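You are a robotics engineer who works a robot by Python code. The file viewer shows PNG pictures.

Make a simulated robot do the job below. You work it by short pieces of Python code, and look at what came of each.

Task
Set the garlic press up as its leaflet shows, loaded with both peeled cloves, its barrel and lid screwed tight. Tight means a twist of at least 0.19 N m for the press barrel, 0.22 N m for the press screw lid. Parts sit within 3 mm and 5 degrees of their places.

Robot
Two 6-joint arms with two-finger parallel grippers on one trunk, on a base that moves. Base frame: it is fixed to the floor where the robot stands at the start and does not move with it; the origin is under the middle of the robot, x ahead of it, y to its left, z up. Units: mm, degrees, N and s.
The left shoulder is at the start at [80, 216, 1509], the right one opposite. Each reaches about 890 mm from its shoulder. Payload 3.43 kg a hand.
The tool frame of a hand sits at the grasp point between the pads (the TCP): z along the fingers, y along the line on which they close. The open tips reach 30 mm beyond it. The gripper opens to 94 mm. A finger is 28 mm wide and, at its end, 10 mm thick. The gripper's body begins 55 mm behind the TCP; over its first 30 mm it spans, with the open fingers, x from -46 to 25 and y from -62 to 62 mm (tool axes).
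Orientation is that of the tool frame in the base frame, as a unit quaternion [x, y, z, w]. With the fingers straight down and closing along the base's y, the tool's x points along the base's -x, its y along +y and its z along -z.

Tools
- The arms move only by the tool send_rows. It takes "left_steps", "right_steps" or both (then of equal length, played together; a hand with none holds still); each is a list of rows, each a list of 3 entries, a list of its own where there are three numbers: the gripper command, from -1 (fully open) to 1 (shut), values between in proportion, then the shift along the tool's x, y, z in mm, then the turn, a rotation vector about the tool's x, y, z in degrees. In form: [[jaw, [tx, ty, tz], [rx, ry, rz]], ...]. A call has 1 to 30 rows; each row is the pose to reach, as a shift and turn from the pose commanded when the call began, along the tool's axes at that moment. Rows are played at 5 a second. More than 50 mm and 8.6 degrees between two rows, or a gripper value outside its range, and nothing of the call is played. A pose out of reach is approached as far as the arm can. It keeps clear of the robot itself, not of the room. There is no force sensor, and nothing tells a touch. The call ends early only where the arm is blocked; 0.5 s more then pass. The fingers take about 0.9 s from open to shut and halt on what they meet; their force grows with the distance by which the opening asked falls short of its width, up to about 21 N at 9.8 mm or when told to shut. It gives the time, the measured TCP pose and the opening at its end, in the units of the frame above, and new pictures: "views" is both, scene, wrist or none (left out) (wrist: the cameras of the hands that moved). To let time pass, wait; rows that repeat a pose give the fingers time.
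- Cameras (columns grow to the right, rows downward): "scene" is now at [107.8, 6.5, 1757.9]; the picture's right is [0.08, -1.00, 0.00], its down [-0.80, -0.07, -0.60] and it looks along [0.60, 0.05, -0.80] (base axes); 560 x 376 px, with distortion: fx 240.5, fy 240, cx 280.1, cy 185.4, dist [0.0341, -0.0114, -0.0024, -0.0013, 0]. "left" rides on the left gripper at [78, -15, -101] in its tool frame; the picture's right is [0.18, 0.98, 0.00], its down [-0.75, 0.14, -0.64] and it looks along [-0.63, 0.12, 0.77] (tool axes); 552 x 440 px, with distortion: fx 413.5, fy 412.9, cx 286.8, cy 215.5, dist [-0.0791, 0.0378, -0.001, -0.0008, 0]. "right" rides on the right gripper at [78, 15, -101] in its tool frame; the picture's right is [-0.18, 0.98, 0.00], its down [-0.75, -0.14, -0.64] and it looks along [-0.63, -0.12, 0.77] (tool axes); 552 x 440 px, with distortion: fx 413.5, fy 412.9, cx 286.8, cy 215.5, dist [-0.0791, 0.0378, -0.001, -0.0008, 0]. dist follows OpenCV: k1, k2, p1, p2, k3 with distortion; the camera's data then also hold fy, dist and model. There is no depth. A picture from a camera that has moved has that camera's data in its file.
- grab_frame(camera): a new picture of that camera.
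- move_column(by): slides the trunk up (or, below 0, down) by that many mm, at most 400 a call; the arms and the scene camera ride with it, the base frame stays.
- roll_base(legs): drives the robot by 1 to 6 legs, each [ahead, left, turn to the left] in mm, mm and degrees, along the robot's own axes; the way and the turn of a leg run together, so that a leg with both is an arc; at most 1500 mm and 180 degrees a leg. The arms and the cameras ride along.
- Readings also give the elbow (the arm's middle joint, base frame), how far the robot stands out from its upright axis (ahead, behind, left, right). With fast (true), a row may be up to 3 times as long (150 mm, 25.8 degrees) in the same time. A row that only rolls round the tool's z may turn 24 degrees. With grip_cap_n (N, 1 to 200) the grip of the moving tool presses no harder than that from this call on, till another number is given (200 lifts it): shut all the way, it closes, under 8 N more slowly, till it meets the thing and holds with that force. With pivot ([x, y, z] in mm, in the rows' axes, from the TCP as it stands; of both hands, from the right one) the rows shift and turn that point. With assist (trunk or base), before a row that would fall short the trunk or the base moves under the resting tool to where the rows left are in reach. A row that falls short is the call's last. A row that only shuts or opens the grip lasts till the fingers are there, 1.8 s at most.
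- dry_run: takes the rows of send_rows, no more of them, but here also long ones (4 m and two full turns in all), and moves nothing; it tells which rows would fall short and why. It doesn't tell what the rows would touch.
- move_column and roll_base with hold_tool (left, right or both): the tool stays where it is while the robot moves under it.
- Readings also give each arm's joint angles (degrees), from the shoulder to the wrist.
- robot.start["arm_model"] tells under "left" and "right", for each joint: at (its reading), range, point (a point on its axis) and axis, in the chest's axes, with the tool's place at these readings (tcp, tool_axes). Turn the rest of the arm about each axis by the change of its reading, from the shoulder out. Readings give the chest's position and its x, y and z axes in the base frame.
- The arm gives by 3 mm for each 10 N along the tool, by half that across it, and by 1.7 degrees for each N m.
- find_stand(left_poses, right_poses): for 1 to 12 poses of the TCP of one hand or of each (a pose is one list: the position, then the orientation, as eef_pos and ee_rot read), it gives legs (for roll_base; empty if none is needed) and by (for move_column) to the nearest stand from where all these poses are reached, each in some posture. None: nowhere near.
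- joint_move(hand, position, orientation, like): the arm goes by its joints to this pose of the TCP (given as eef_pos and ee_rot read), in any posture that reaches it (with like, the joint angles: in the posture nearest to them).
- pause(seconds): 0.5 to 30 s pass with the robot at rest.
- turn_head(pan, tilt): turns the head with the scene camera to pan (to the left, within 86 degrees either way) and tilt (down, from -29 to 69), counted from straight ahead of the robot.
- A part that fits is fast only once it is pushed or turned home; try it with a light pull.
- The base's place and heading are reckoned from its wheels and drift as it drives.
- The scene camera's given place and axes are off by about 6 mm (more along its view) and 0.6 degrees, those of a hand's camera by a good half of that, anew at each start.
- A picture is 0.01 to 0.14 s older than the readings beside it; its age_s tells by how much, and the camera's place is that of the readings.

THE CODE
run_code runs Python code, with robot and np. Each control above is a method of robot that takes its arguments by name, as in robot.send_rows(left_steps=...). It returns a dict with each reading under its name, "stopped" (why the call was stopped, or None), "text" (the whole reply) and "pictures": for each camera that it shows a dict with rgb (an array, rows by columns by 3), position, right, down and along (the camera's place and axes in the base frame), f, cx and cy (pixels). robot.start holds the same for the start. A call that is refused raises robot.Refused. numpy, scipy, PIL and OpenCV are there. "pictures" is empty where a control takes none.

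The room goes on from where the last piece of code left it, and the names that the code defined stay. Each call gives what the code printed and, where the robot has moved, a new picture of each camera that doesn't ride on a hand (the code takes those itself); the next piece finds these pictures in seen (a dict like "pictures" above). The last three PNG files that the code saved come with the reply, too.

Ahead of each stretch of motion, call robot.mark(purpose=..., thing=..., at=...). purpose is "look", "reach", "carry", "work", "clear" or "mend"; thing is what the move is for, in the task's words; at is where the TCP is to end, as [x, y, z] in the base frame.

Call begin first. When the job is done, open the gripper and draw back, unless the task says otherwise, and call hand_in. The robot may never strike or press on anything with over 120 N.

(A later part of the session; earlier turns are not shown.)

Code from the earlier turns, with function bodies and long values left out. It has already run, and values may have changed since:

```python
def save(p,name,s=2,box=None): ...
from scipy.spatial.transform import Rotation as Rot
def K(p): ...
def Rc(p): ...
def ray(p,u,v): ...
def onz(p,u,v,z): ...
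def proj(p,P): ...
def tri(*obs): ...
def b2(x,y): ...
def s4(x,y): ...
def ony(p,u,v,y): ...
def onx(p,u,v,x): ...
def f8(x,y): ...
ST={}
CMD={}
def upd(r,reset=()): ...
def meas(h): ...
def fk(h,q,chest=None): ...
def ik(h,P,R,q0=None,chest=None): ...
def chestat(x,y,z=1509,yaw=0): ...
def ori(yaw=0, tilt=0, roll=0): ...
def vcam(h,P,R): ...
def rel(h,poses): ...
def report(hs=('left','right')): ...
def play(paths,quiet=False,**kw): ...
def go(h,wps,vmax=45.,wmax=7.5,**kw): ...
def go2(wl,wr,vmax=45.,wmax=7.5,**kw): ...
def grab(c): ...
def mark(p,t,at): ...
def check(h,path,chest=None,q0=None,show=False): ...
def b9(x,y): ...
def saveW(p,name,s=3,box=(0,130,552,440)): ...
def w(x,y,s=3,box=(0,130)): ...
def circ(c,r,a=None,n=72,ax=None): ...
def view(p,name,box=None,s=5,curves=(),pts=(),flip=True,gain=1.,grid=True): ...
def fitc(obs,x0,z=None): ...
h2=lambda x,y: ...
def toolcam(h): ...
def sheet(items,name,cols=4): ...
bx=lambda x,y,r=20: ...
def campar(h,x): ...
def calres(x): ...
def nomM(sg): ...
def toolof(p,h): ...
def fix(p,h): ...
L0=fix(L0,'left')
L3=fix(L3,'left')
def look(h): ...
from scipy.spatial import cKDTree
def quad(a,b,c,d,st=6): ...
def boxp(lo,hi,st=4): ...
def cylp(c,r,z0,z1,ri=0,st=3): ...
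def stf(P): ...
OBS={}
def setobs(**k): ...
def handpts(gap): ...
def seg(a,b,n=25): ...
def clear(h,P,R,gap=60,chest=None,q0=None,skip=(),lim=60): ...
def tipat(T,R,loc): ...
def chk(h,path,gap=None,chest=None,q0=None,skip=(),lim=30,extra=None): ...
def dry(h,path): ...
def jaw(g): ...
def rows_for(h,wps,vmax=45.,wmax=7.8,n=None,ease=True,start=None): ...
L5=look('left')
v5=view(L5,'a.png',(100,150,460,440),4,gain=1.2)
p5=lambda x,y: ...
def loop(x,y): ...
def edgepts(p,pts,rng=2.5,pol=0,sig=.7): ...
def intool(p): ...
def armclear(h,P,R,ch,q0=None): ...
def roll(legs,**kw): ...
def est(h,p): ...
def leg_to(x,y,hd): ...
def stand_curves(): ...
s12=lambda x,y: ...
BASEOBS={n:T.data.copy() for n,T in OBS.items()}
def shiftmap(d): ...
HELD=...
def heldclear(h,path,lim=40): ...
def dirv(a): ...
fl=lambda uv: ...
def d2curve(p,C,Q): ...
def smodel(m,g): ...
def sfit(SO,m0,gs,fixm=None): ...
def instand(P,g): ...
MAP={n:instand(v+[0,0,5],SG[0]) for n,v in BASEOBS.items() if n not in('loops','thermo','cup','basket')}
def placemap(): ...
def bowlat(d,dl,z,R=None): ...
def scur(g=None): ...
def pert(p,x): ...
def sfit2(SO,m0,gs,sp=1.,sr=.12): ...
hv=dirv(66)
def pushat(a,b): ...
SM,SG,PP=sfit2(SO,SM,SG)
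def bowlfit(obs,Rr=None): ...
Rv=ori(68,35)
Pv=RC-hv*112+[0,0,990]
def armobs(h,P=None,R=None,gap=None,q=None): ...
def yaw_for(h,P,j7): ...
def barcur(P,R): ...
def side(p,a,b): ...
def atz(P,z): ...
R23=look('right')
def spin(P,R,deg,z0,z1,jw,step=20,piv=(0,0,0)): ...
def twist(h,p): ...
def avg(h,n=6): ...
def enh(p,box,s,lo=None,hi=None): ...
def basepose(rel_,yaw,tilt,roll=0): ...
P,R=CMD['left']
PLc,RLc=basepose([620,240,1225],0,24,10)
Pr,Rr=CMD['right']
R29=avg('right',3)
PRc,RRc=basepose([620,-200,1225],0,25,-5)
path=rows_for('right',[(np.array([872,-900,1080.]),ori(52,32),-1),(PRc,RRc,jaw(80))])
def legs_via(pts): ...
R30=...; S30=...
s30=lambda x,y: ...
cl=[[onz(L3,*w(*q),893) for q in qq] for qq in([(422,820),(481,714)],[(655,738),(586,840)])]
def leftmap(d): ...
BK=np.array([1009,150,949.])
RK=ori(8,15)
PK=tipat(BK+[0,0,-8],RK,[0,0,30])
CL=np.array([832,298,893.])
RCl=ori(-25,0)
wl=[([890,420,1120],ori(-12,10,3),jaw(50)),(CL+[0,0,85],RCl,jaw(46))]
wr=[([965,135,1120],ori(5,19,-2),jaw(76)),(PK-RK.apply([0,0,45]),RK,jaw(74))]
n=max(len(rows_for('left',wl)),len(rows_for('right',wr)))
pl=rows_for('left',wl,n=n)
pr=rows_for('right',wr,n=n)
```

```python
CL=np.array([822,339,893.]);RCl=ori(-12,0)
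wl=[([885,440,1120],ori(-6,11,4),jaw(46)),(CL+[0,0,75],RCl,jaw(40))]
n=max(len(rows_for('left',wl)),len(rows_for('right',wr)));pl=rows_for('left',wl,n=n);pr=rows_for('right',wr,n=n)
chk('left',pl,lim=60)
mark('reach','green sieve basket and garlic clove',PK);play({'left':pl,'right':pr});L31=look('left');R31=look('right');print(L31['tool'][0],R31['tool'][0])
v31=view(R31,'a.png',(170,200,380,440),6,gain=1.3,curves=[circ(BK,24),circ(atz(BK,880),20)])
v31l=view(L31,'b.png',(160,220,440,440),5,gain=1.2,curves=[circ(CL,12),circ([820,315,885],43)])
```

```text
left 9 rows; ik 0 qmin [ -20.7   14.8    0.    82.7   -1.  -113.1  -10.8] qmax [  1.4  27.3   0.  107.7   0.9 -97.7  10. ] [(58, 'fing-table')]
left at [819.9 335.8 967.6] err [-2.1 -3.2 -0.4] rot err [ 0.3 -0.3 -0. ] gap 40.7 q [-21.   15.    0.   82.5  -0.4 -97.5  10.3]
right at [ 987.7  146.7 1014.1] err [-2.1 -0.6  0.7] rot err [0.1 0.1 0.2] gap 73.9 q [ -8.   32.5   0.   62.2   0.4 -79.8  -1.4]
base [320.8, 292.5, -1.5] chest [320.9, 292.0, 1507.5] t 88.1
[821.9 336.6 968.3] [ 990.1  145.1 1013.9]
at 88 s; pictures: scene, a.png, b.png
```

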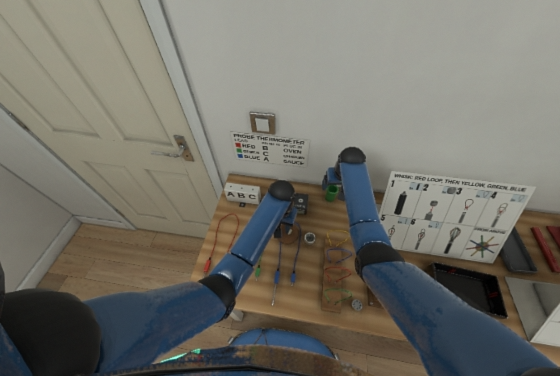

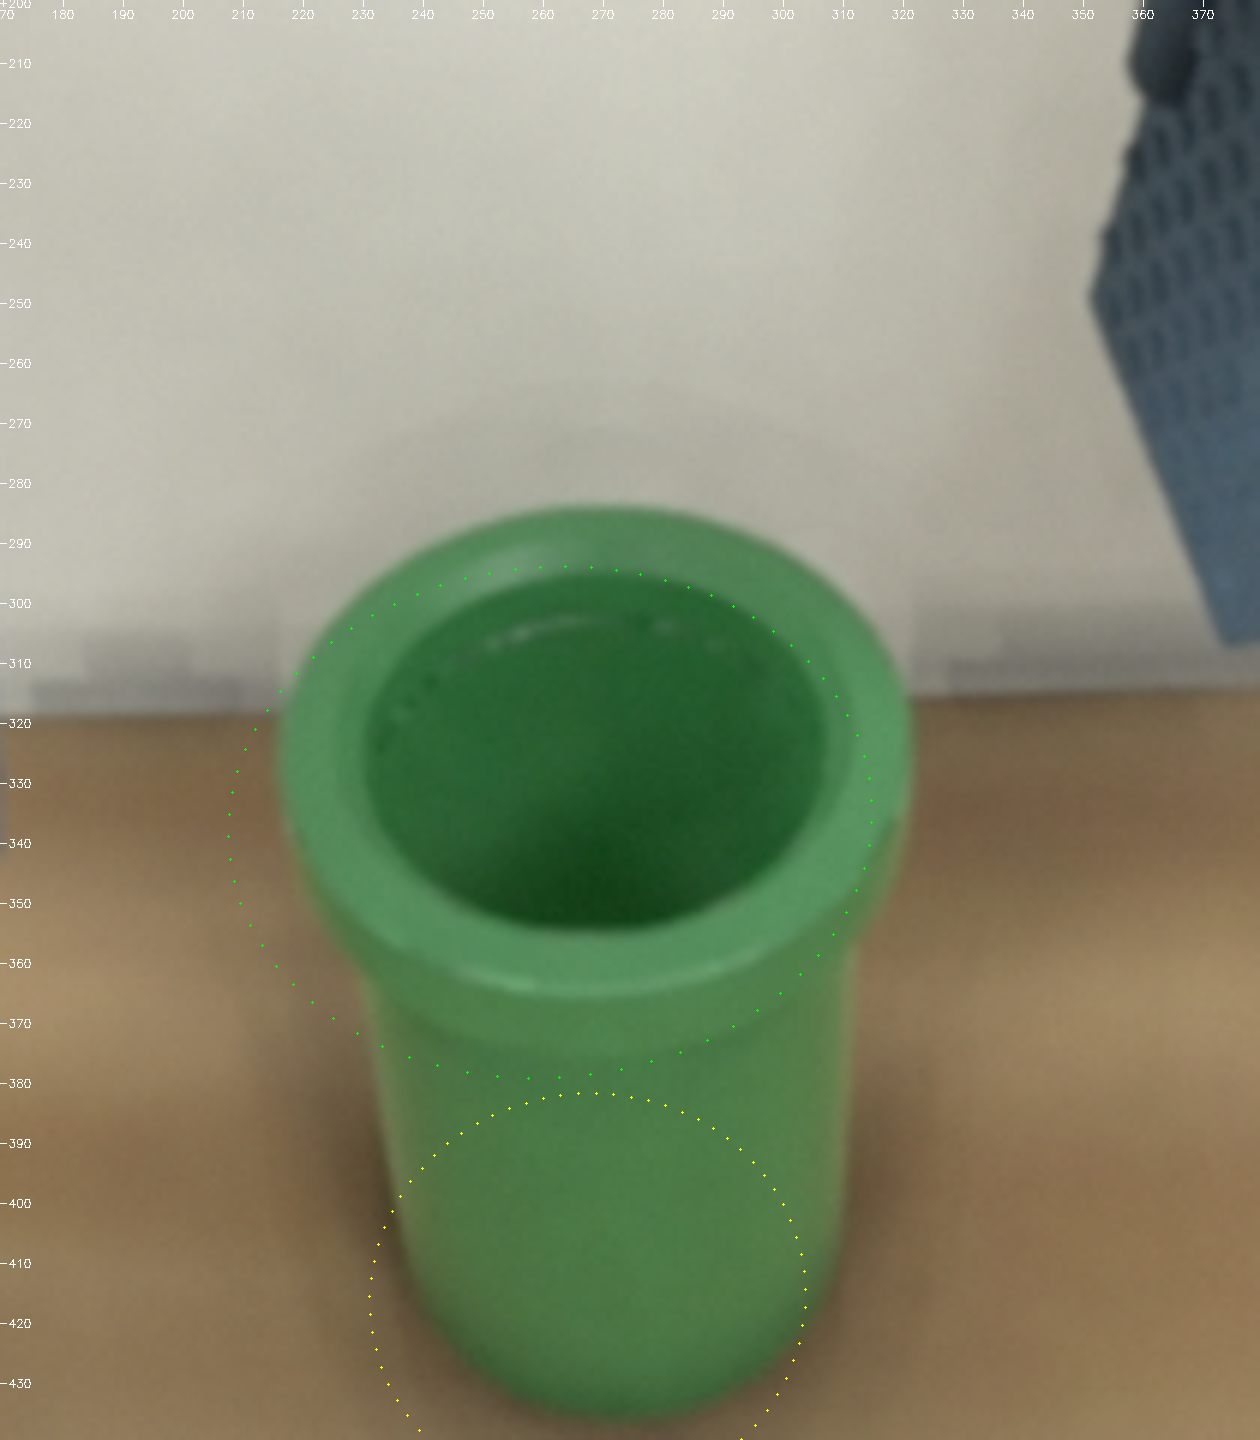

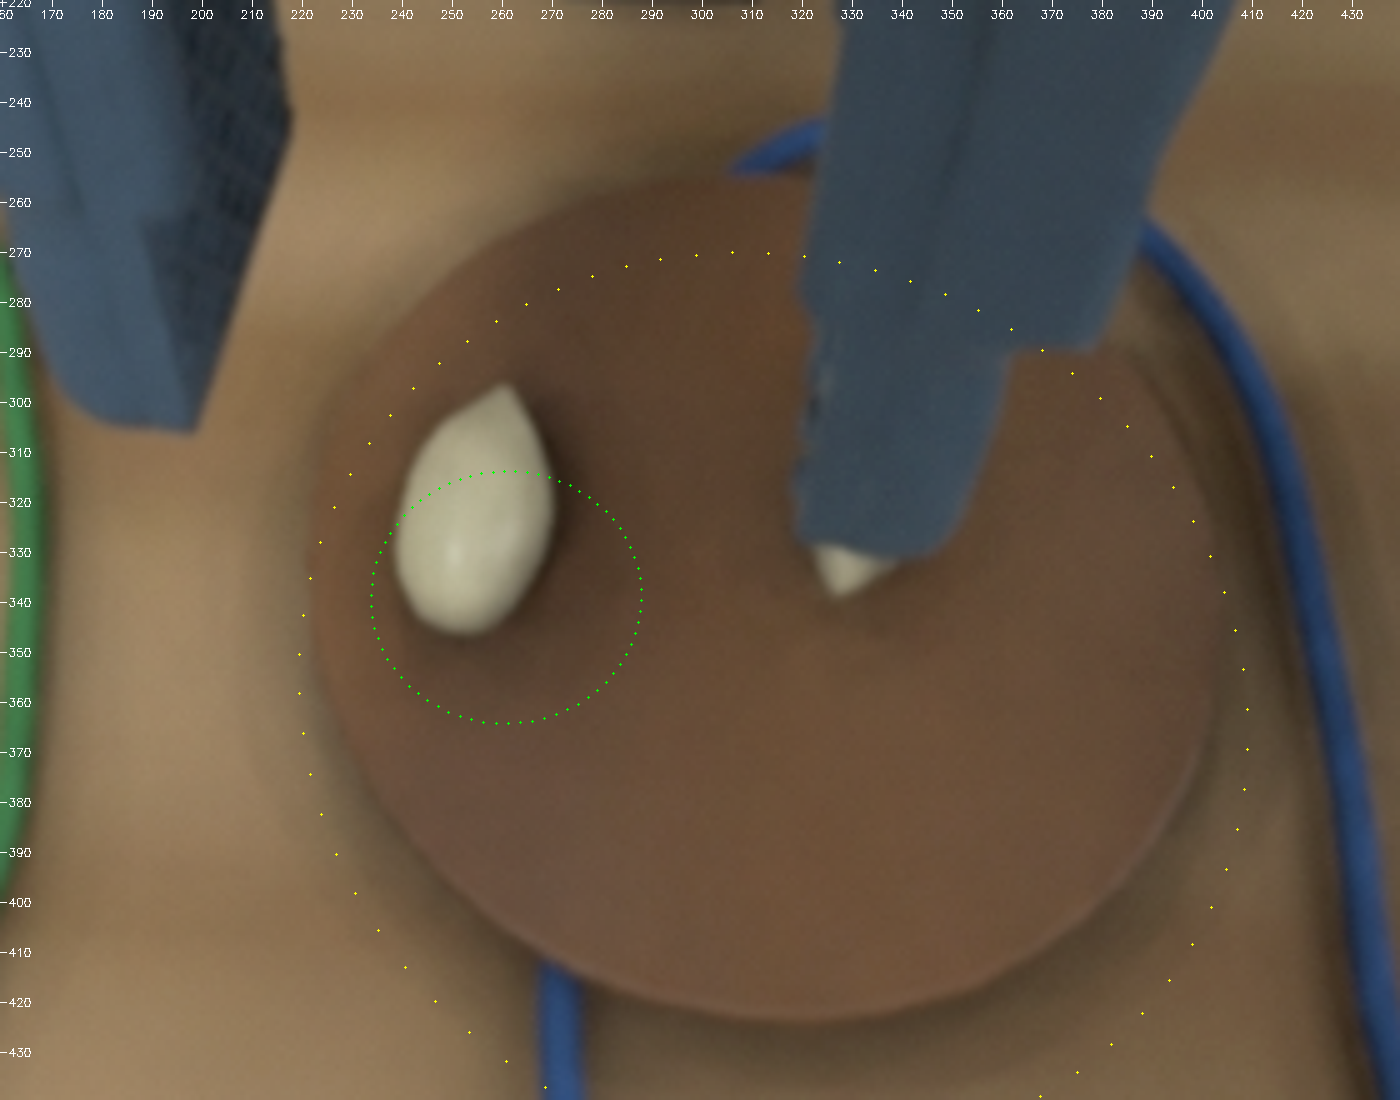

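```python
kt=[v31(*q) for q in[(277,755),(300,668),(370,583),(480,525),(600,505),(730,525),(840,595),(900,680),(913,750),(885,845),(810,925),(700,980),(590,997),(470,982),(360,925),(295,840)]]
kb=[v31(*q) for q in[(405,1280),(445,1350),(520,1400),(620,1419),(720,1400),(795,1345),(835,1270)]]
for z in(877,880,883):print('base',fitc([(R31,kb)],[1010,150,20,z],z))
for z in(944,947,950,953):print('top',fitc([(R31,kt)],[1010,150,24,z],z),fitc([(L5,[v5(*q) for q in[(140,28),(230,8),(310,22),(365,70),(378,130),(350,190),(280,235),(200,252)]])],[1010,170,20,z],z)[0])
kc=[v31(*q) for q in[(370,975),(470,1035),(590,1057),(710,1040),(830,965)]]
for z in(937,940,943):print('collar low',fitc([(R31,kc)],[1010,150,24,z],z))
print('wall',onz(R31,*v31(100,715),880),onz(R31,*v31(1100,692),880))
pp=[v31l(*q) for q in[(308,560),(335,385),(450,262),(580,198),(700,175),(1125,355),(1205,520),(1215,680),(1150,860),(1000,975),(810,1022),(600,985),(430,870),(335,720)]]
p3=[w(*q) for q in[(370,860),(385,770),(430,695),(500,642),(580,618),(660,628),(730,680),(772,770),(772,850),(745,920)]]
p0=[h2(*q) for q in[(489,575),(500,550),(530,532),(572,524),(620,534),(648,555),(657,578)]]
for z in(880,884,888,892):print('plate',fitc([(L31,pp)],[820,320,43,z],z),fitc([(L3,p3)],[820,320,43,z],z)[0],fitc([(L0,p0)],[820,320,43,z],z)[0])
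for z in(889,893):print([onz(L31,*v31l(*q),z) for q in[(505,385),(455,632),(398,520),(553,505),(838,597)]])
```

```text
base (array([1019. ,  146.6,   21.6,  877. ]), 0.13)
base (array([1017.2,  146.6,   21.3,  880. ]), 0.13)
base (array([1015.4,  146.6,   21. ,  883. ]), 0.13)
top (array([1019.9,  146.4,   25.2,  944. ]), 0.12) [1011.9  162.7   24.7  944. ]
top (array([1017.2,  146.4,   24.7,  947. ]), 0.12) [1008.9  164.    24.3  947. ]
top (array([1014.6,  146.4,   24.2,  950. ]), 0.12) [1005.9  165.3   23.8  950. ]
top (array([1012. ,  146.4,   23.7,  953. ]), 0.12) [1002.9  166.7   23.4  953. ]
collar low (array([1018.2,  146.2,   23.8,  937. ]), 0.07)
collar low (array([1015.7,  146.2,   23.3,  940. ]), 0.07)
collar low (array([1013.3,  146.2,   22.9,  943. ]), 0.07)
wall [1081.6  203.1  880. ] [1076.4   88.8  880. ]
plate (array([832.8, 314.5,  44.3, 880. ]), 0.47) [820.1 327.9  43.1 880. ] [821.  330.9  42.9 880. ]
plate (array([830.8, 315. ,  43.4, 884. ]), 0.46) [819.  327.   42.5 884. ] [816.3 330.   42.3 884. ]
plate (array([828.9, 315.5,  42.4, 888. ]), 0.45) [817.9 326.1  41.9 888. ] [811.5 329.1  41.7 888. ]
plate (array([827. , 316. ,  41.5, 892. ]), 0.44) [816.9 325.2  41.2 892. ] [806.7 328.2  41.  892. ]
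[array([845.4, 338.8, 889. ]), array([820.1, 343.6, 889. ]), array([831.2, 349. , 889. ]), array([832.5, 334.5, 889. ]), array([822.6, 308.9, 889. ])]
[array([843.1, 338.8, 893. ]), array([818.3, 343.5, 893. ]), array([829.2, 348.7, 893. ]), array([830.4, 334.6, 893. ]), array([820.8, 309.6, 893. ])]
at 88 s; pictures: none, as the robot has not moved
```

```python
BK=np.array([1017.1,146.4,947.]);PKd=tipat(BK+[0,0,-7.3],RK,[0,0,30]);PK=PKd+.8*(CMD['right'][0]-R31['tool'][0])
PCd=np.array([831,341.4,917.3]);PC=PCd+.9*(CMD['left'][0]-L31['tool'][0]);RCl=ori(-11,0)
wl=[(PC+[0,0,22],RCl,jaw(30),18),(PC,RCl,jaw(29),10)];wr=[(PK-RK.apply([0,0,16]),RK,jaw(70),18),(PK,RK,jaw(66),10)]
mark('reach','green sieve basket and garlic clove',PK);go2(wl,wr);L32=look('left');R32=look('right');print(L32['tool'][0],PCd,R32['tool'][0],PKd)
pk=sheet([(L32,(190,200,350,360),6,[circ([831.3,341.4,891],7)]),(R32,(170,190,370,380),5,[circ(BK,24.6)])],'a.png',2)
```

```text
left at [830.6 341.2 915.8] err [-0.5 -2.3 -1.2] rot err [ 0.3 -0.  -0.1] gap 29.5 q [-20.   17.    0.   70.5  -0.3 -87.6  10.2]
right at [1008.1  145.8  968.2] err [-1.  -1.3 -0.1] rot err [0.1 0.1 0.2] gap 66.3 q [ -7.7  39.    0.   42.4   0.5 -66.5  -1.9]
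base [320.8, 292.5, -1.5] chest [320.7, 292.0, 1507.6] t 89.4
[832.2 340.9 916.9] [831.  341.4 917.3] [1010.3  145.   967.1] [1009.4  145.3  968.7]
at 89 s; pictures: scene, a.png
```

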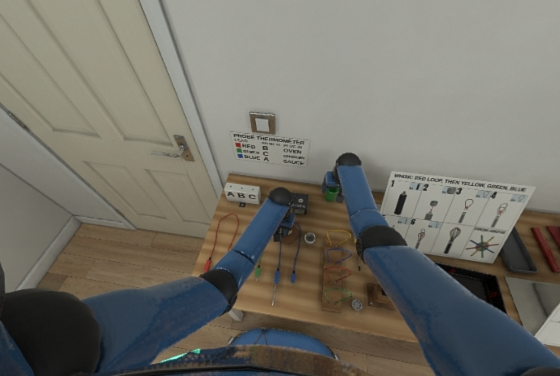

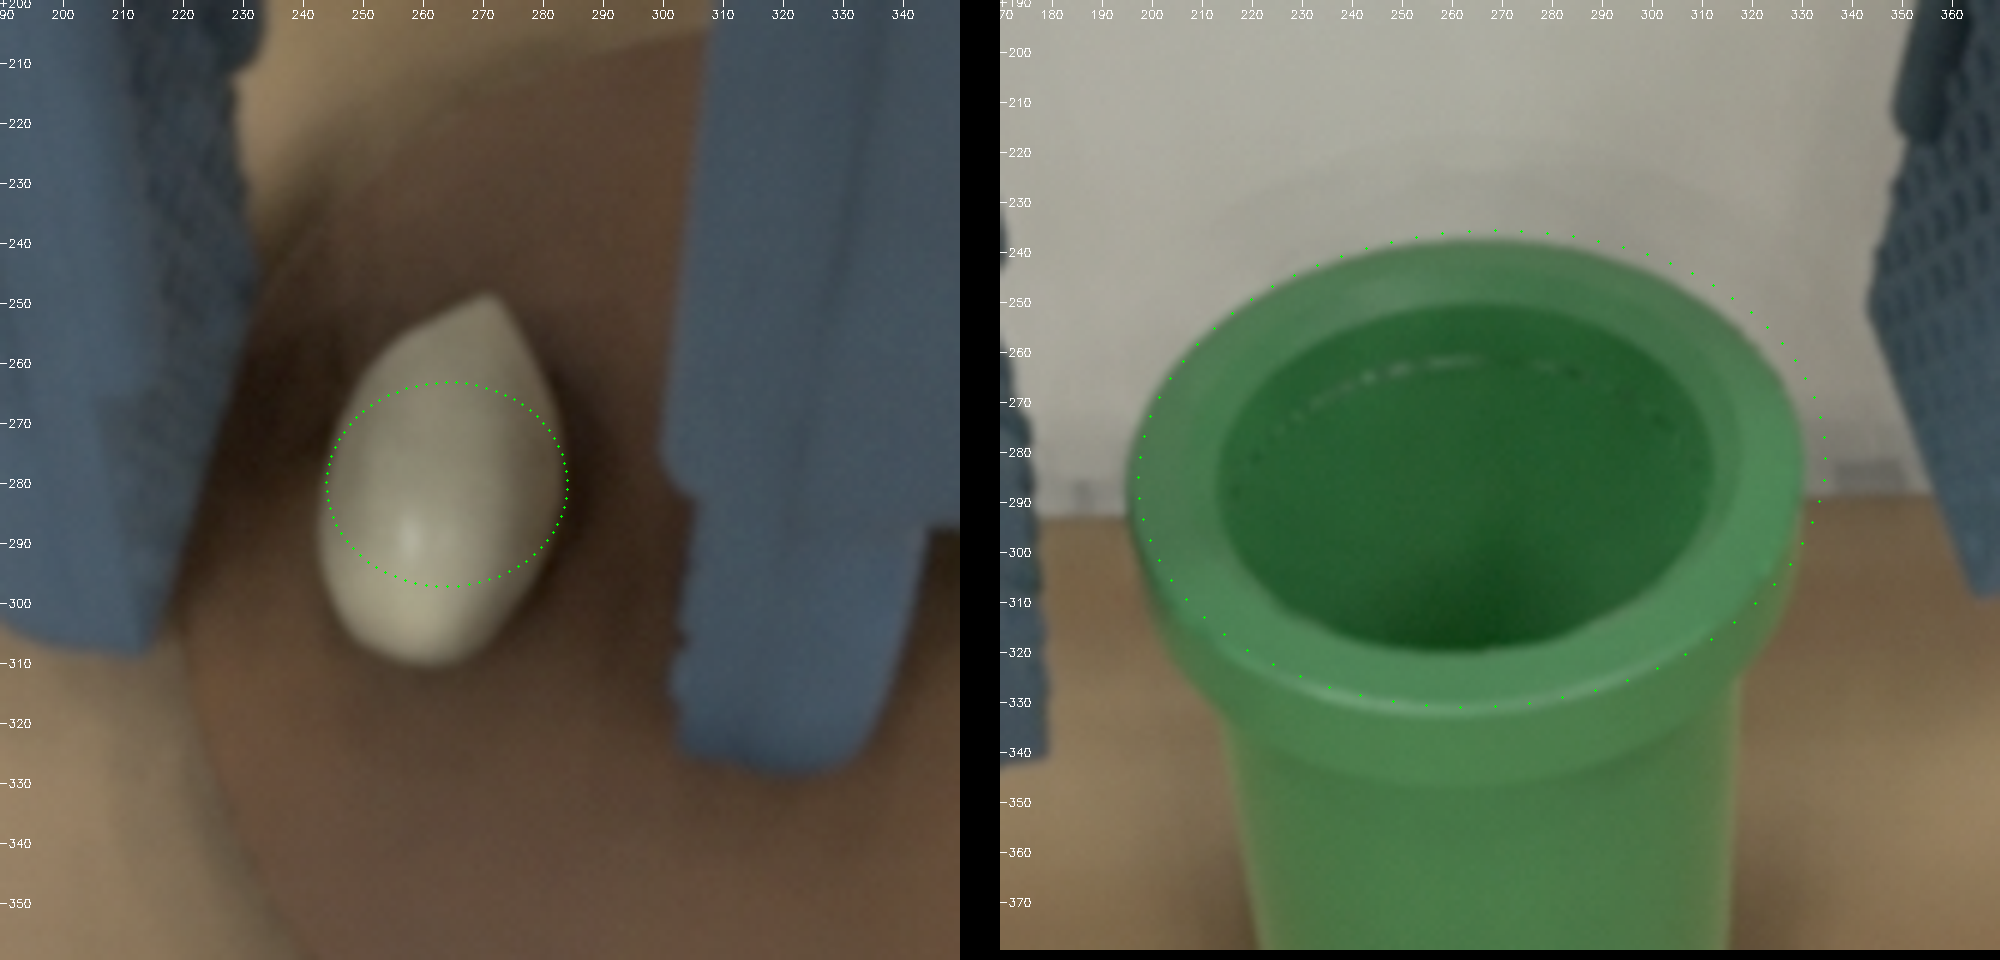

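```python
play({'right':[(*CMD['right'],1.)]});play({'left':[(*CMD['left'],1.)]},grip_cap_n=8)
L33=look('left');R33=look('right')
pk=sheet([(L33,(190,200,350,360),6),(R33,(170,200,370,440),5)],'a.png',2)
```

```text
right at [1008.4  146.   968. ] err [-0.7 -1.1 -0.3] rot err [0.1 0.  0.2] gap 47.6 q [ -7.7  39.    0.   42.4   0.5 -66.4  -1.9]
base [320.8, 292.5, -1.5] chest [320.9, 292.0, 1507.5] t 90.7
left at [830.7 341.2 915.7] err [-0.4 -2.3 -1.3] rot err [ 0.1 -0.  -0.1] gap 12.3 q [-19.9  17.    0.   70.6  -0.1 -87.6  10.1]
base [320.8, 292.5, -1.5] chest [321.0, 291.9, 1507.5] t 92.5
at 93 s; pictures: scene, a.png
```

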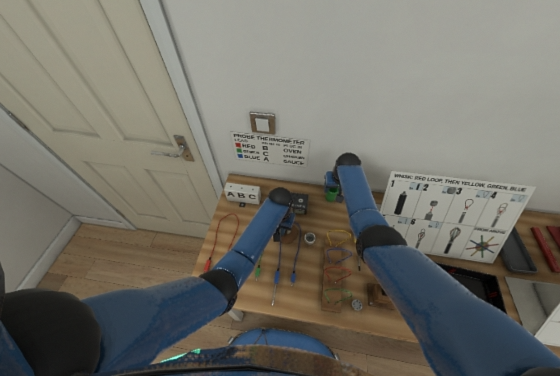

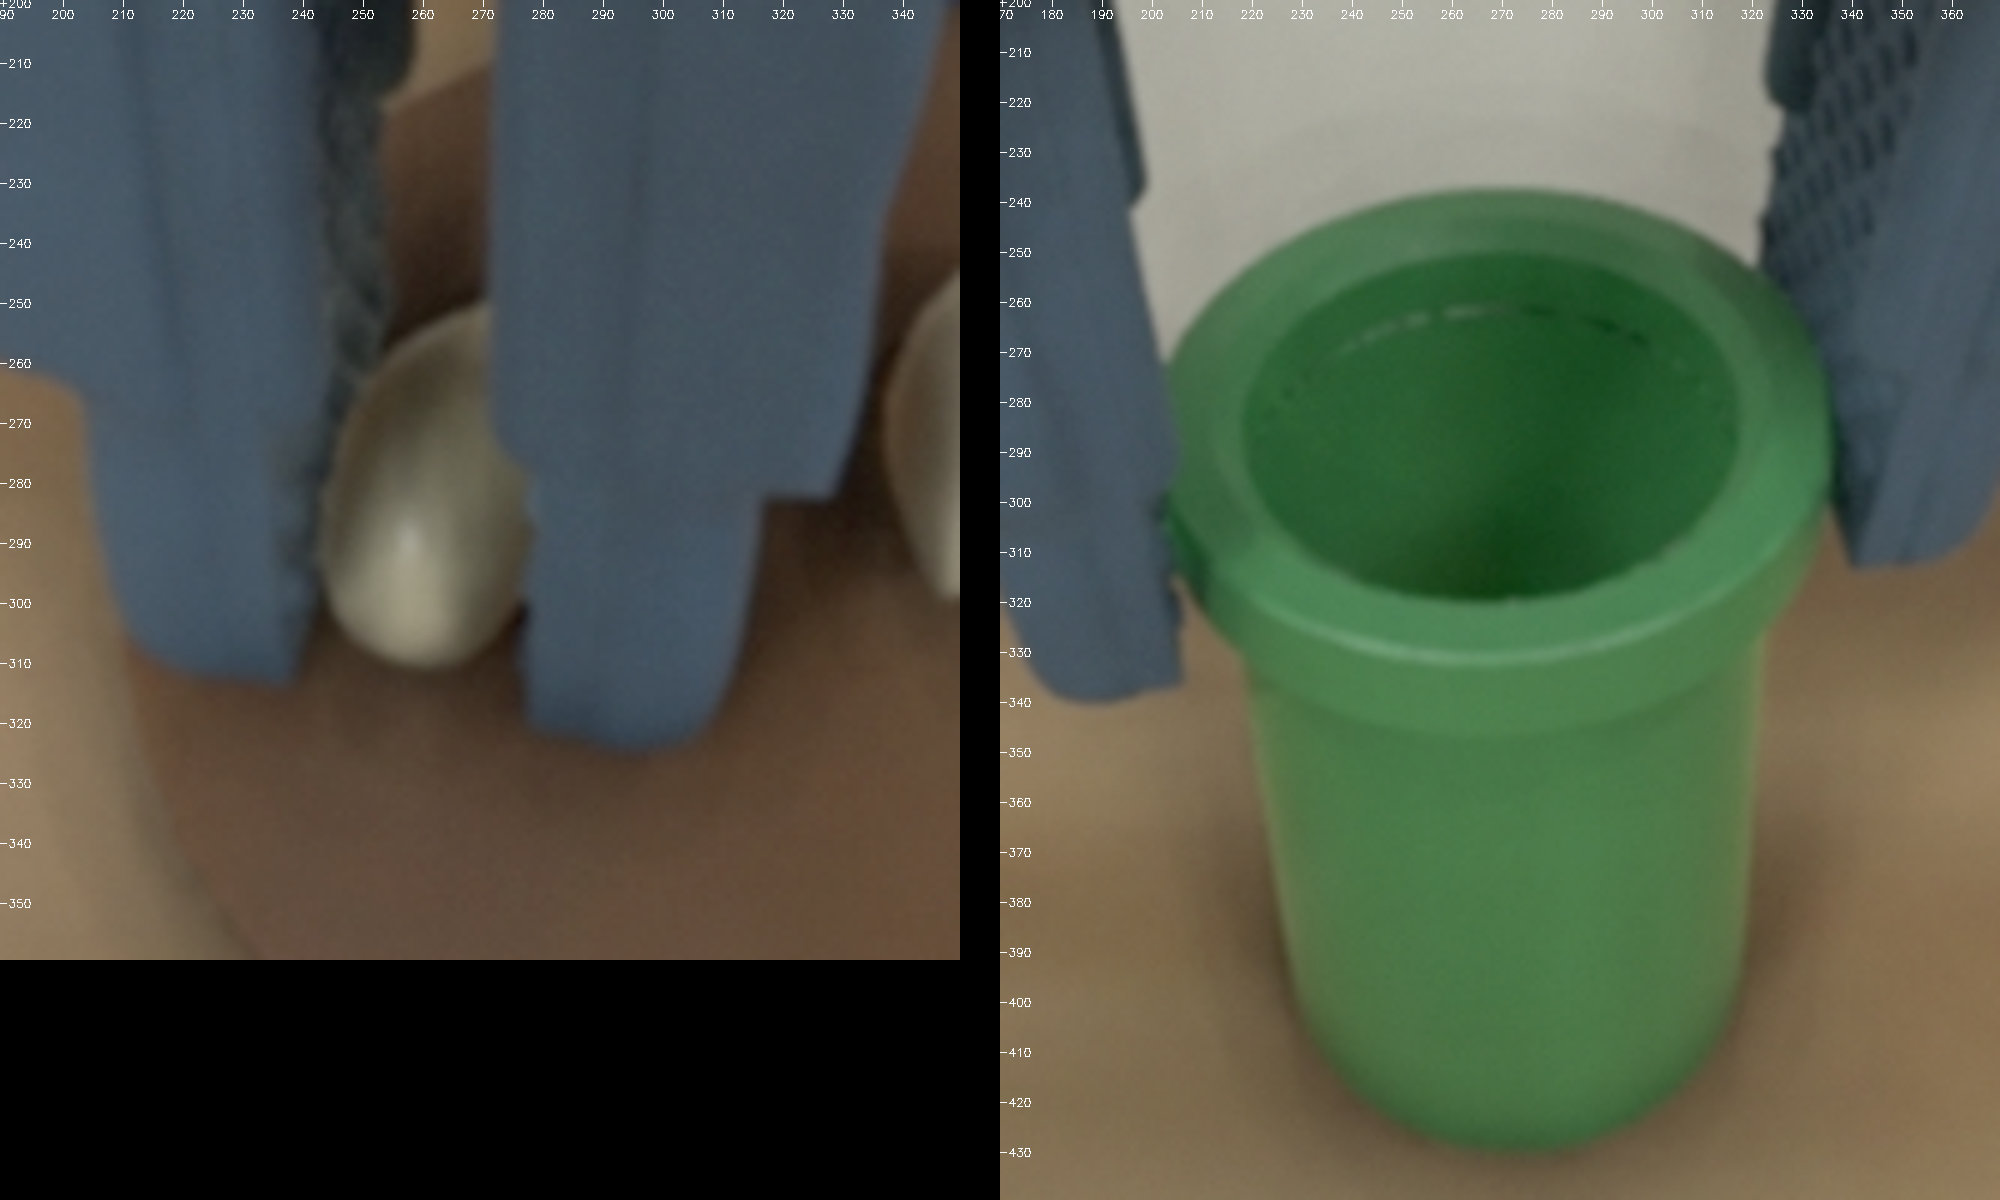

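```python
kt33=[pk(*q) for q in[(1185,335),(1260,255),(1370,205),(1500,187),(1640,207),(1750,265),(1820,350),(1825,490),(1740,590),(1610,648),(1480,663),(1350,645),(1240,590)]]
kb33=[pk(*q) for q in[(1298,1000),(1345,1085),(1420,1135),(1520,1153),(1620,1130),(1695,1075),(1738,1000)]]
a=fitc([(R33,kt33)],[1017,146,24,947],947);b=fitc([(R33,kb33)],[1017,146,21,880],880);print(a,b)
Pt,Rt=R33['tool'];KTOP=Rt.inv().apply(a[0][[0,1,3]]-Pt);KBOT=Rt.inv().apply(b[0][[0,1,3]]-Pt);print(KTOP,KBOT)
HELD['right']=Rt.inv().apply(np.vstack([circ(b[0][[0,1,3]],21.3,n=40),circ(atz(b[0],910),21.3,n=40),circ(atz(a[0],939),24.5,n=40)])-Pt)
G=np.array([902,-743,5.2]);RC=np.array([G[0],G[1],0]);SY=G[2];placemap()
res=[]
for hd in(0,10,18):
 for bx_ in(235,260,285,310):
  for by_ in(-750,-820,-890,-960,-1030):
   ch=chestat(bx_,by_,1508,hd);lg=ch[1].T@(np.array([565,-672,0])-ch[0]*[1,1,0])
   if ((max(lg[0],0)/300)**3+(abs(lg[1])/345)**3)<1: continue
   best=None
   for h_ in(20,45,70):
    R=ori(h_,15);a=armclear('right',tipat(RC+[0,0,1004],R,KTOP),R,ch)
    if a[1]<1 and a[2][3]>25 and(best is None or a[0]>best[0]):best=(round(a[0]),h_,round(a[2][3]))
   b=armclear('left',RC+[0,0,1040],ori(0,0),ch)
   if best and b[1]<1 and b[2][3]>25:res.append((min(best[0],round(b[0])),hd,bx_,by_,best,round(b[0]),round(b[2][3])))
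for x in sorted(res)[::-1][:12]:print(x)
```

```text
(array([1016.3,  145.7,   24.4,  947. ]), 0.23) (array([1016. ,  146.1,   20.6,  880. ]), 0.05)
[-0.3 -0.3 20.7] [17.2  0.2 85.4]
(58, 18, 285, -1030, (77, 70, 29), 58, 40)
(51, 0, 235, -820, (64, 70, 27), 51, 44)
(50, 10, 260, -960, (62, 20, 27), 50, 45)
(38, 0, 235, -750, (38, 70, 45), 75, 29)
(36, 18, 310, -1030, (64, 70, 43), 36, 53)
(35, 18, 285, -960, (35, 70, 55), 56, 41)
(34, 10, 260, -890, (34, 70, 49), 54, 42)
(32, 0, 260, -820, (37, 70, 45), 32, 56)
(31, 10, 285, -960, (57, 70, 39), 31, 57)
(30, 18, 310, -960, (30, 70, 63), 36, 54)
(25, 0, 260, -890, (58, 45, 31), 25, 61)
(22, 10, 285, -890, (22, 70, 58), 34, 55)
at 93 s; pictures: none, as the robot has not moved
```

```python
leftmap([8,-17,5]);OBS.pop('basket')
PRc,RRc=basepose([615,-170,1265],8,33,0);PLc,RLc=basepose([620,230,1225],-6,26,4)
wr=[(PK+[-4,0,40],RK,1,25),([975,140,1140],ori(8,20),1),(PRc,RRc,1)]
wl=[(PC+[0,0,45],RCl,1,25),([880,430,1110],ori(-8,12,2),1),(PLc,RLc,1)]
n=max(len(rows_for('left',wl)),len(rows_for('right',wr)));pl=rows_for('left',wl,n=n);pr=rows_for('right',wr,n=n)
chk('right',pr,gap=48,lim=50);heldclear('right',pr,60);chk('left',pl,gap=13,lim=50)
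print('basket foot',PRc+RRc.apply(KBOT))
if dry('left',pl) and dry('right',pr):
    mark('carry','green sieve basket and garlic clove',PRc);play({'left':pl,'right':pr});L34=look('left');R34=look('right')
    pk=sheet([(L34,(190,200,350,360),5),(R34,(170,200,370,440),4)],'a.png',2)
```

```text
right 11 rows; ik 0 qmin [  -7.9   28.1    0.    46.     0.4 -110.    -2.5] qmax [ -3.8  37.9   0.  114.8   2.3 -69.   -1.3] [(31, 'body-wall'), (43, 'fing-wall')]
held {'wall': 39}
left 11 rows; ik 0 qmin [ -19.6   14.6    0.    73.5   -0.9 -111.1  -10.7] qmax [  2.8  28.4   0.  108.    4.2 -89.9   9.9] [(18, 'fing-table')]
basket foot [ 962.9  110.3 1184. ]
every row is in reach
every row is in reach
left at [ 947.7  505.  1225.7] err [ 1.1 -1.2  0.7] rot err [0.1 0.1 0.1] gap 12.3 q [   2.6   28.8    0.   107.2    4.1 -110.3  -10.4]
right at [ 929.9  102.2 1264.7] err [-1.2 -4.3 -0.3] rot err [0.2 0.2 0.1] gap 47.6 q [  -3.3   28.2    0.   114.8    2.9 -110.2   -2.8]
base [320.8, 292.5, -1.5] chest [321.4, 292.2, 1507.5] t 95.2
at 95 s; pictures: scene, a.png
```

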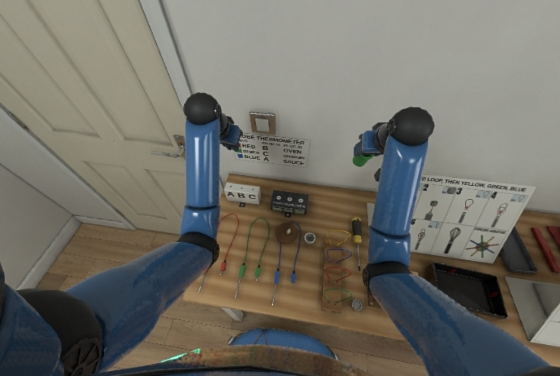

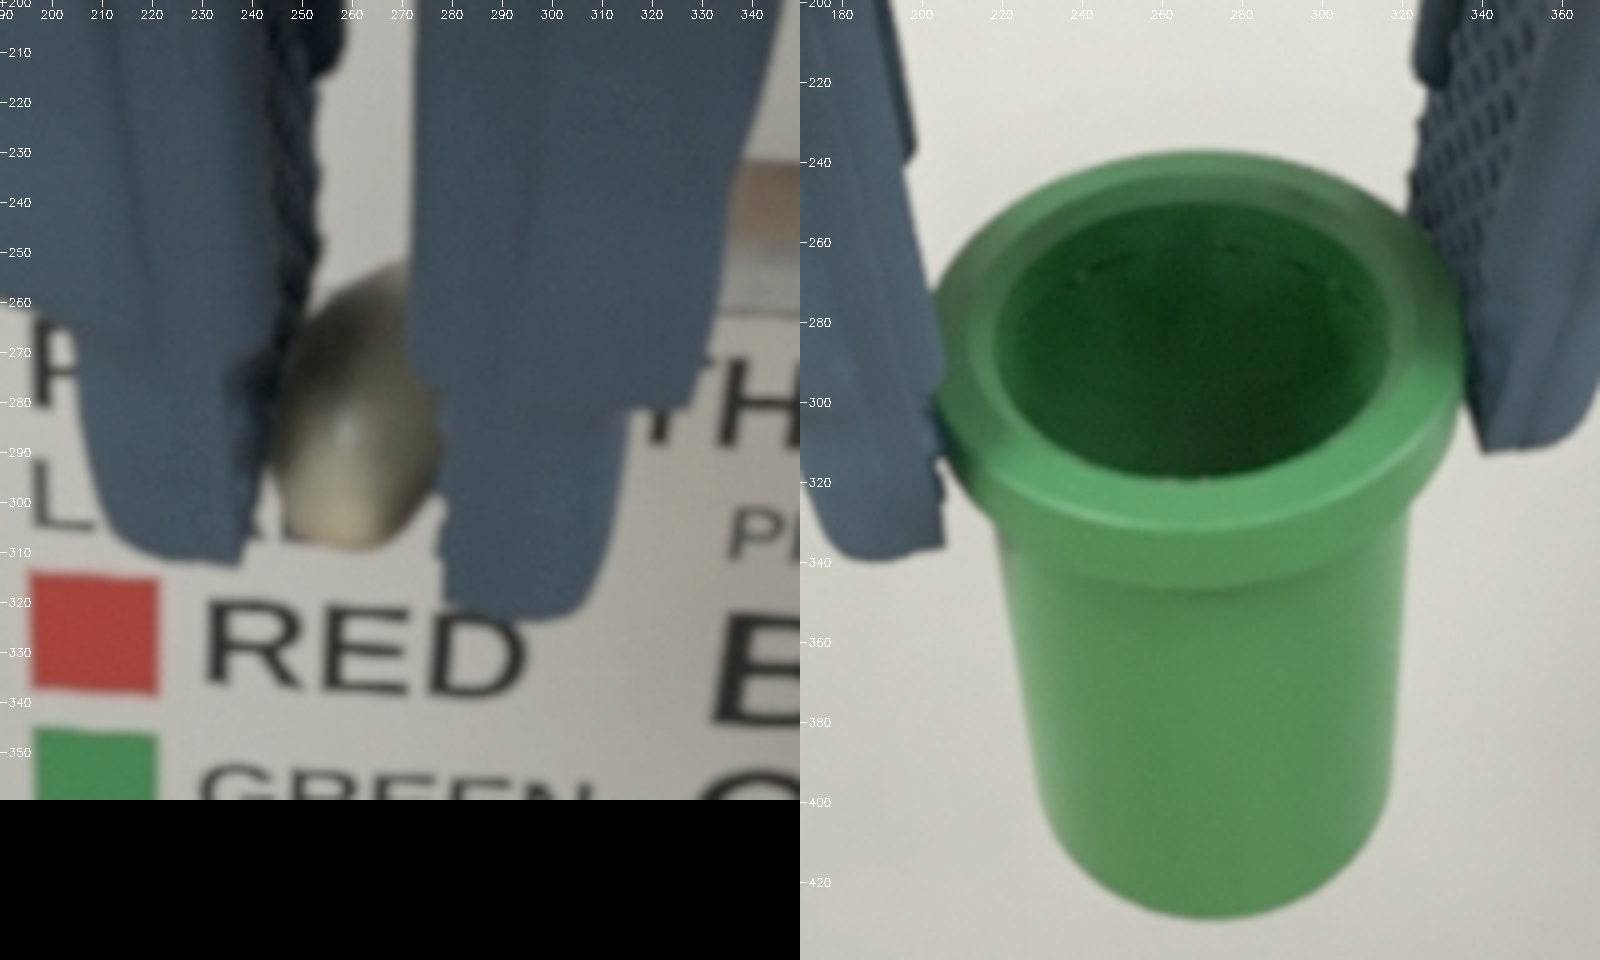

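```python
mark('carry','green sieve basket and garlic clove',[860,-985,1265])
r=roll(legs_via([(256,-300,-.5),(248,-805,0)]));S35=r['pictures']['scene'];R35=look('right');L35=look('left')
BZ=995.5
def presscur(): return scur(G)[:1]+scur(G)[3:7]+[circ(RC+[0,0,BZ],24.5)]
view(S35,'a.png',(200,130,400,300),7,flip=False,curves=presscur()+[stf(seg(instand([728,-424,1146],SG[0]),instand([724,-852,1146],SG[0])))]);view(R35,'b.png',s=2,curves=presscur());view(L35,'c.png',s=2,curves=presscur())
```

```text
stopped stopped in leg 2: the robot was blocked (the scanner: something stands in the base's way); the commanded pose is now the measured one
left at [ 875.8 -361.8 1227. ] err [-0.8 -0.9  0.4] rot err [-0.   0.  -0.1] gap 12.3 q [   2.5   28.7    0.   107.3    4.  -110.3  -10.4]
right at [ 861.1 -762.7 1264.3] err [-0.5 -0.5 -0.3] rot err [0. 0. 0.] gap 47.6 q [  -3.3   28.2    0.   114.7    2.8 -110.2   -2.8]
base [249.5, -579.5, -0.8] chest [250.9, -579.2, 1507.6] t 105.2
at 105 s; pictures: scene, a.png, b.png, c.png
```

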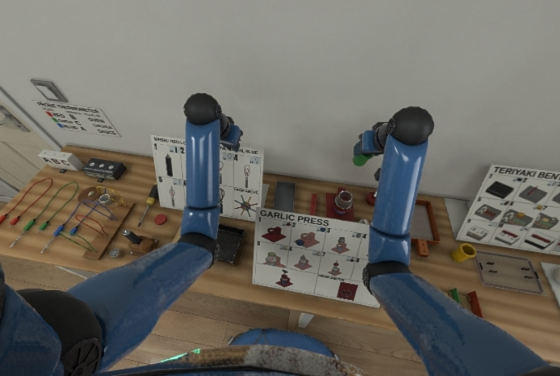

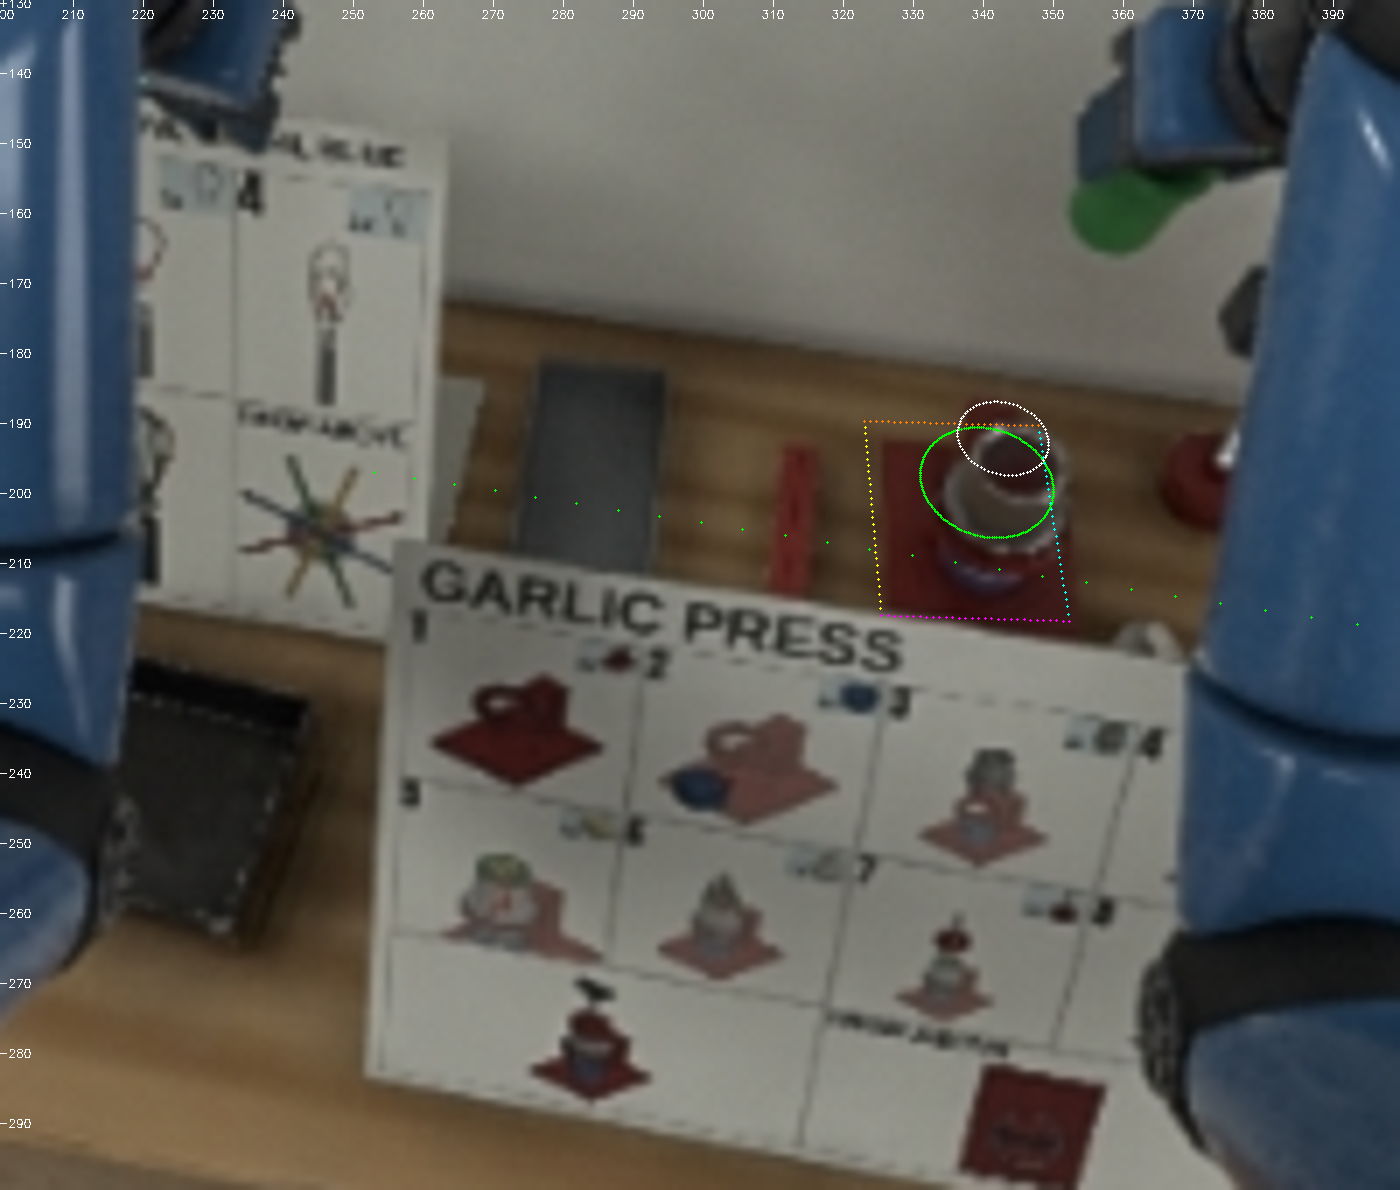

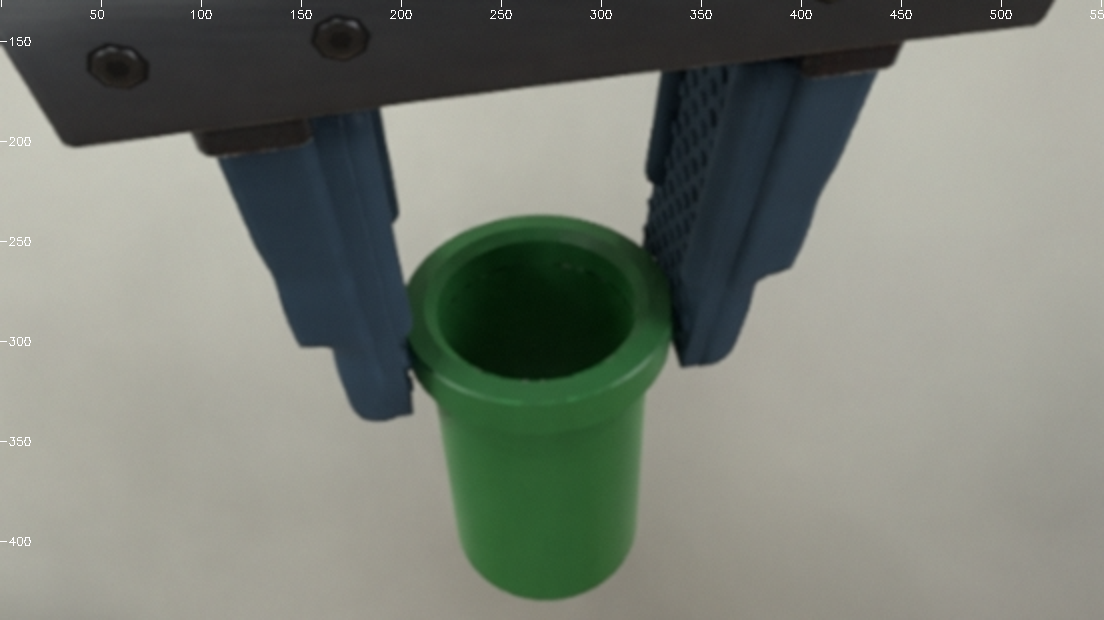

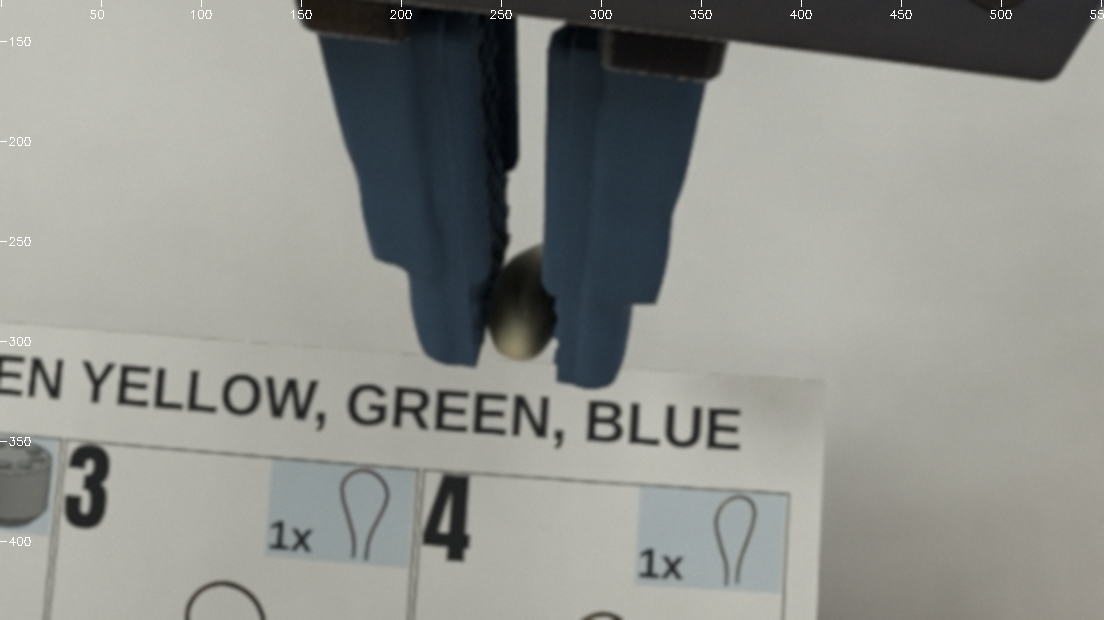

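```python
s35=lambda x,y:(200+(x+.5)/7-.5,130+(y+.5)/7-.5)
print('barrel top',onz(S35,*s35(1015,462),995.5),'leaf TL',onz(S35,*s35(395,540),1143),'leaf BL',onz(S35,*s35(366,1078),880),'whisk TR',onz(L35,*w(825,380,2),1146))
vv=view(S35,'a.png',(210,290,360,376),8,flip=False,gain=1.3)
```

```text
barrel top [ 886.7 -749.2  995.5] leaf TL [ 711.4 -453.1 1143. ] leaf BL [ 557.2 -445.9  880. ] whisk TR [ 943.7 -444.7 1146. ]
at 105 s; pictures: a.png
```

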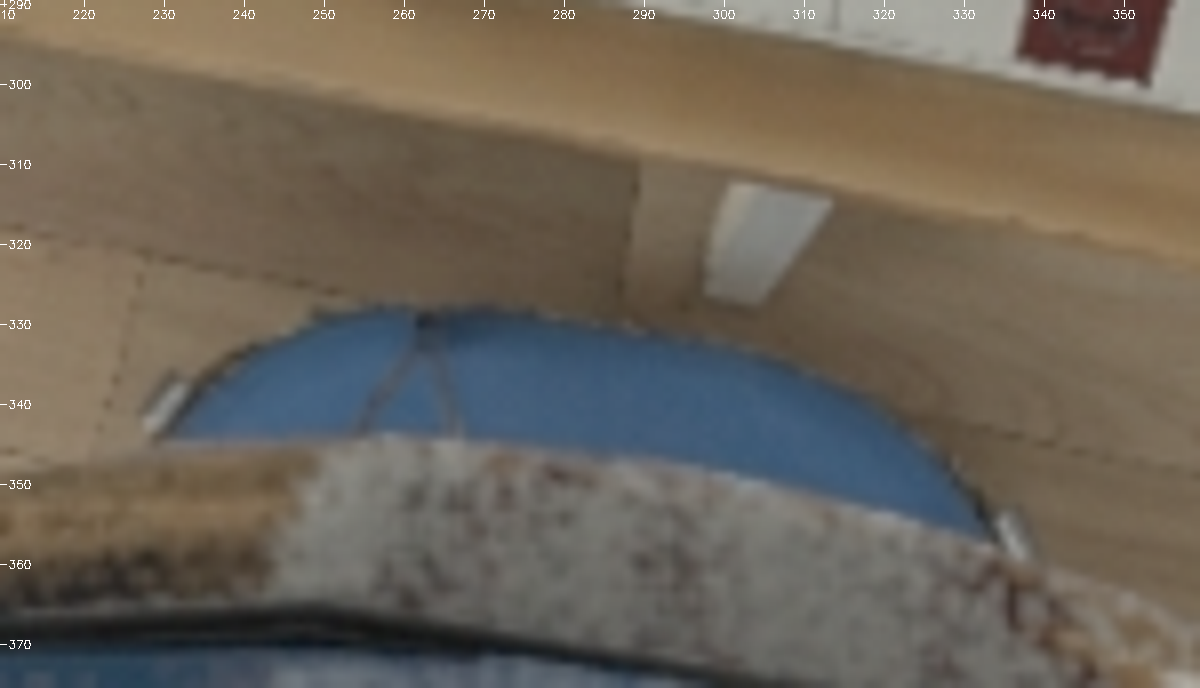

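```python
print(onz(S35,*vv(738,303),0),[onz(S35,*vv(738,348),z) for z in(0,150,300)])
mark('carry','green sieve basket and garlic clove',[835,-1000,1265])
r=roll(legs_via([(221,-610,-.6),(222,-825,0)]));S36=r['pictures']['scene']
G=np.array([886,-757,5.2]);RC=np.array([G[0],G[1],0]);SY=G[2];placemap()
view(S36,'a.png',(190,130,390,300),6,flip=False,curves=presscur())
```

```text
[ 540.6 -684.3    0. ] [array([ 510.7, -686.4,    0. ]), array([ 497.5, -676.4,  150. ]), array([ 484.3, -666.4,  300. ])]
stopped None
left at [ 844.1 -606.1 1226.9] err [-0.6 -0.9 -0.7] rot err [ 0.1  0.1 -0. ] gap 12.3 q [   2.5   28.7    0.   107.3    4.  -110.3  -10.4]
right at [  833.5 -1005.6  1264.2] err [-0.4  0.4 -0.3] rot err [0.  0.1 0. ] gap 47.6 q [  -3.3   28.2    0.   114.7    2.9 -110.2   -2.8]
base [221.1, -824.0, -0.4] chest [220.3, -829.3, 1509.1] t 108.0
at 108 s; pictures: scene, a.png
```

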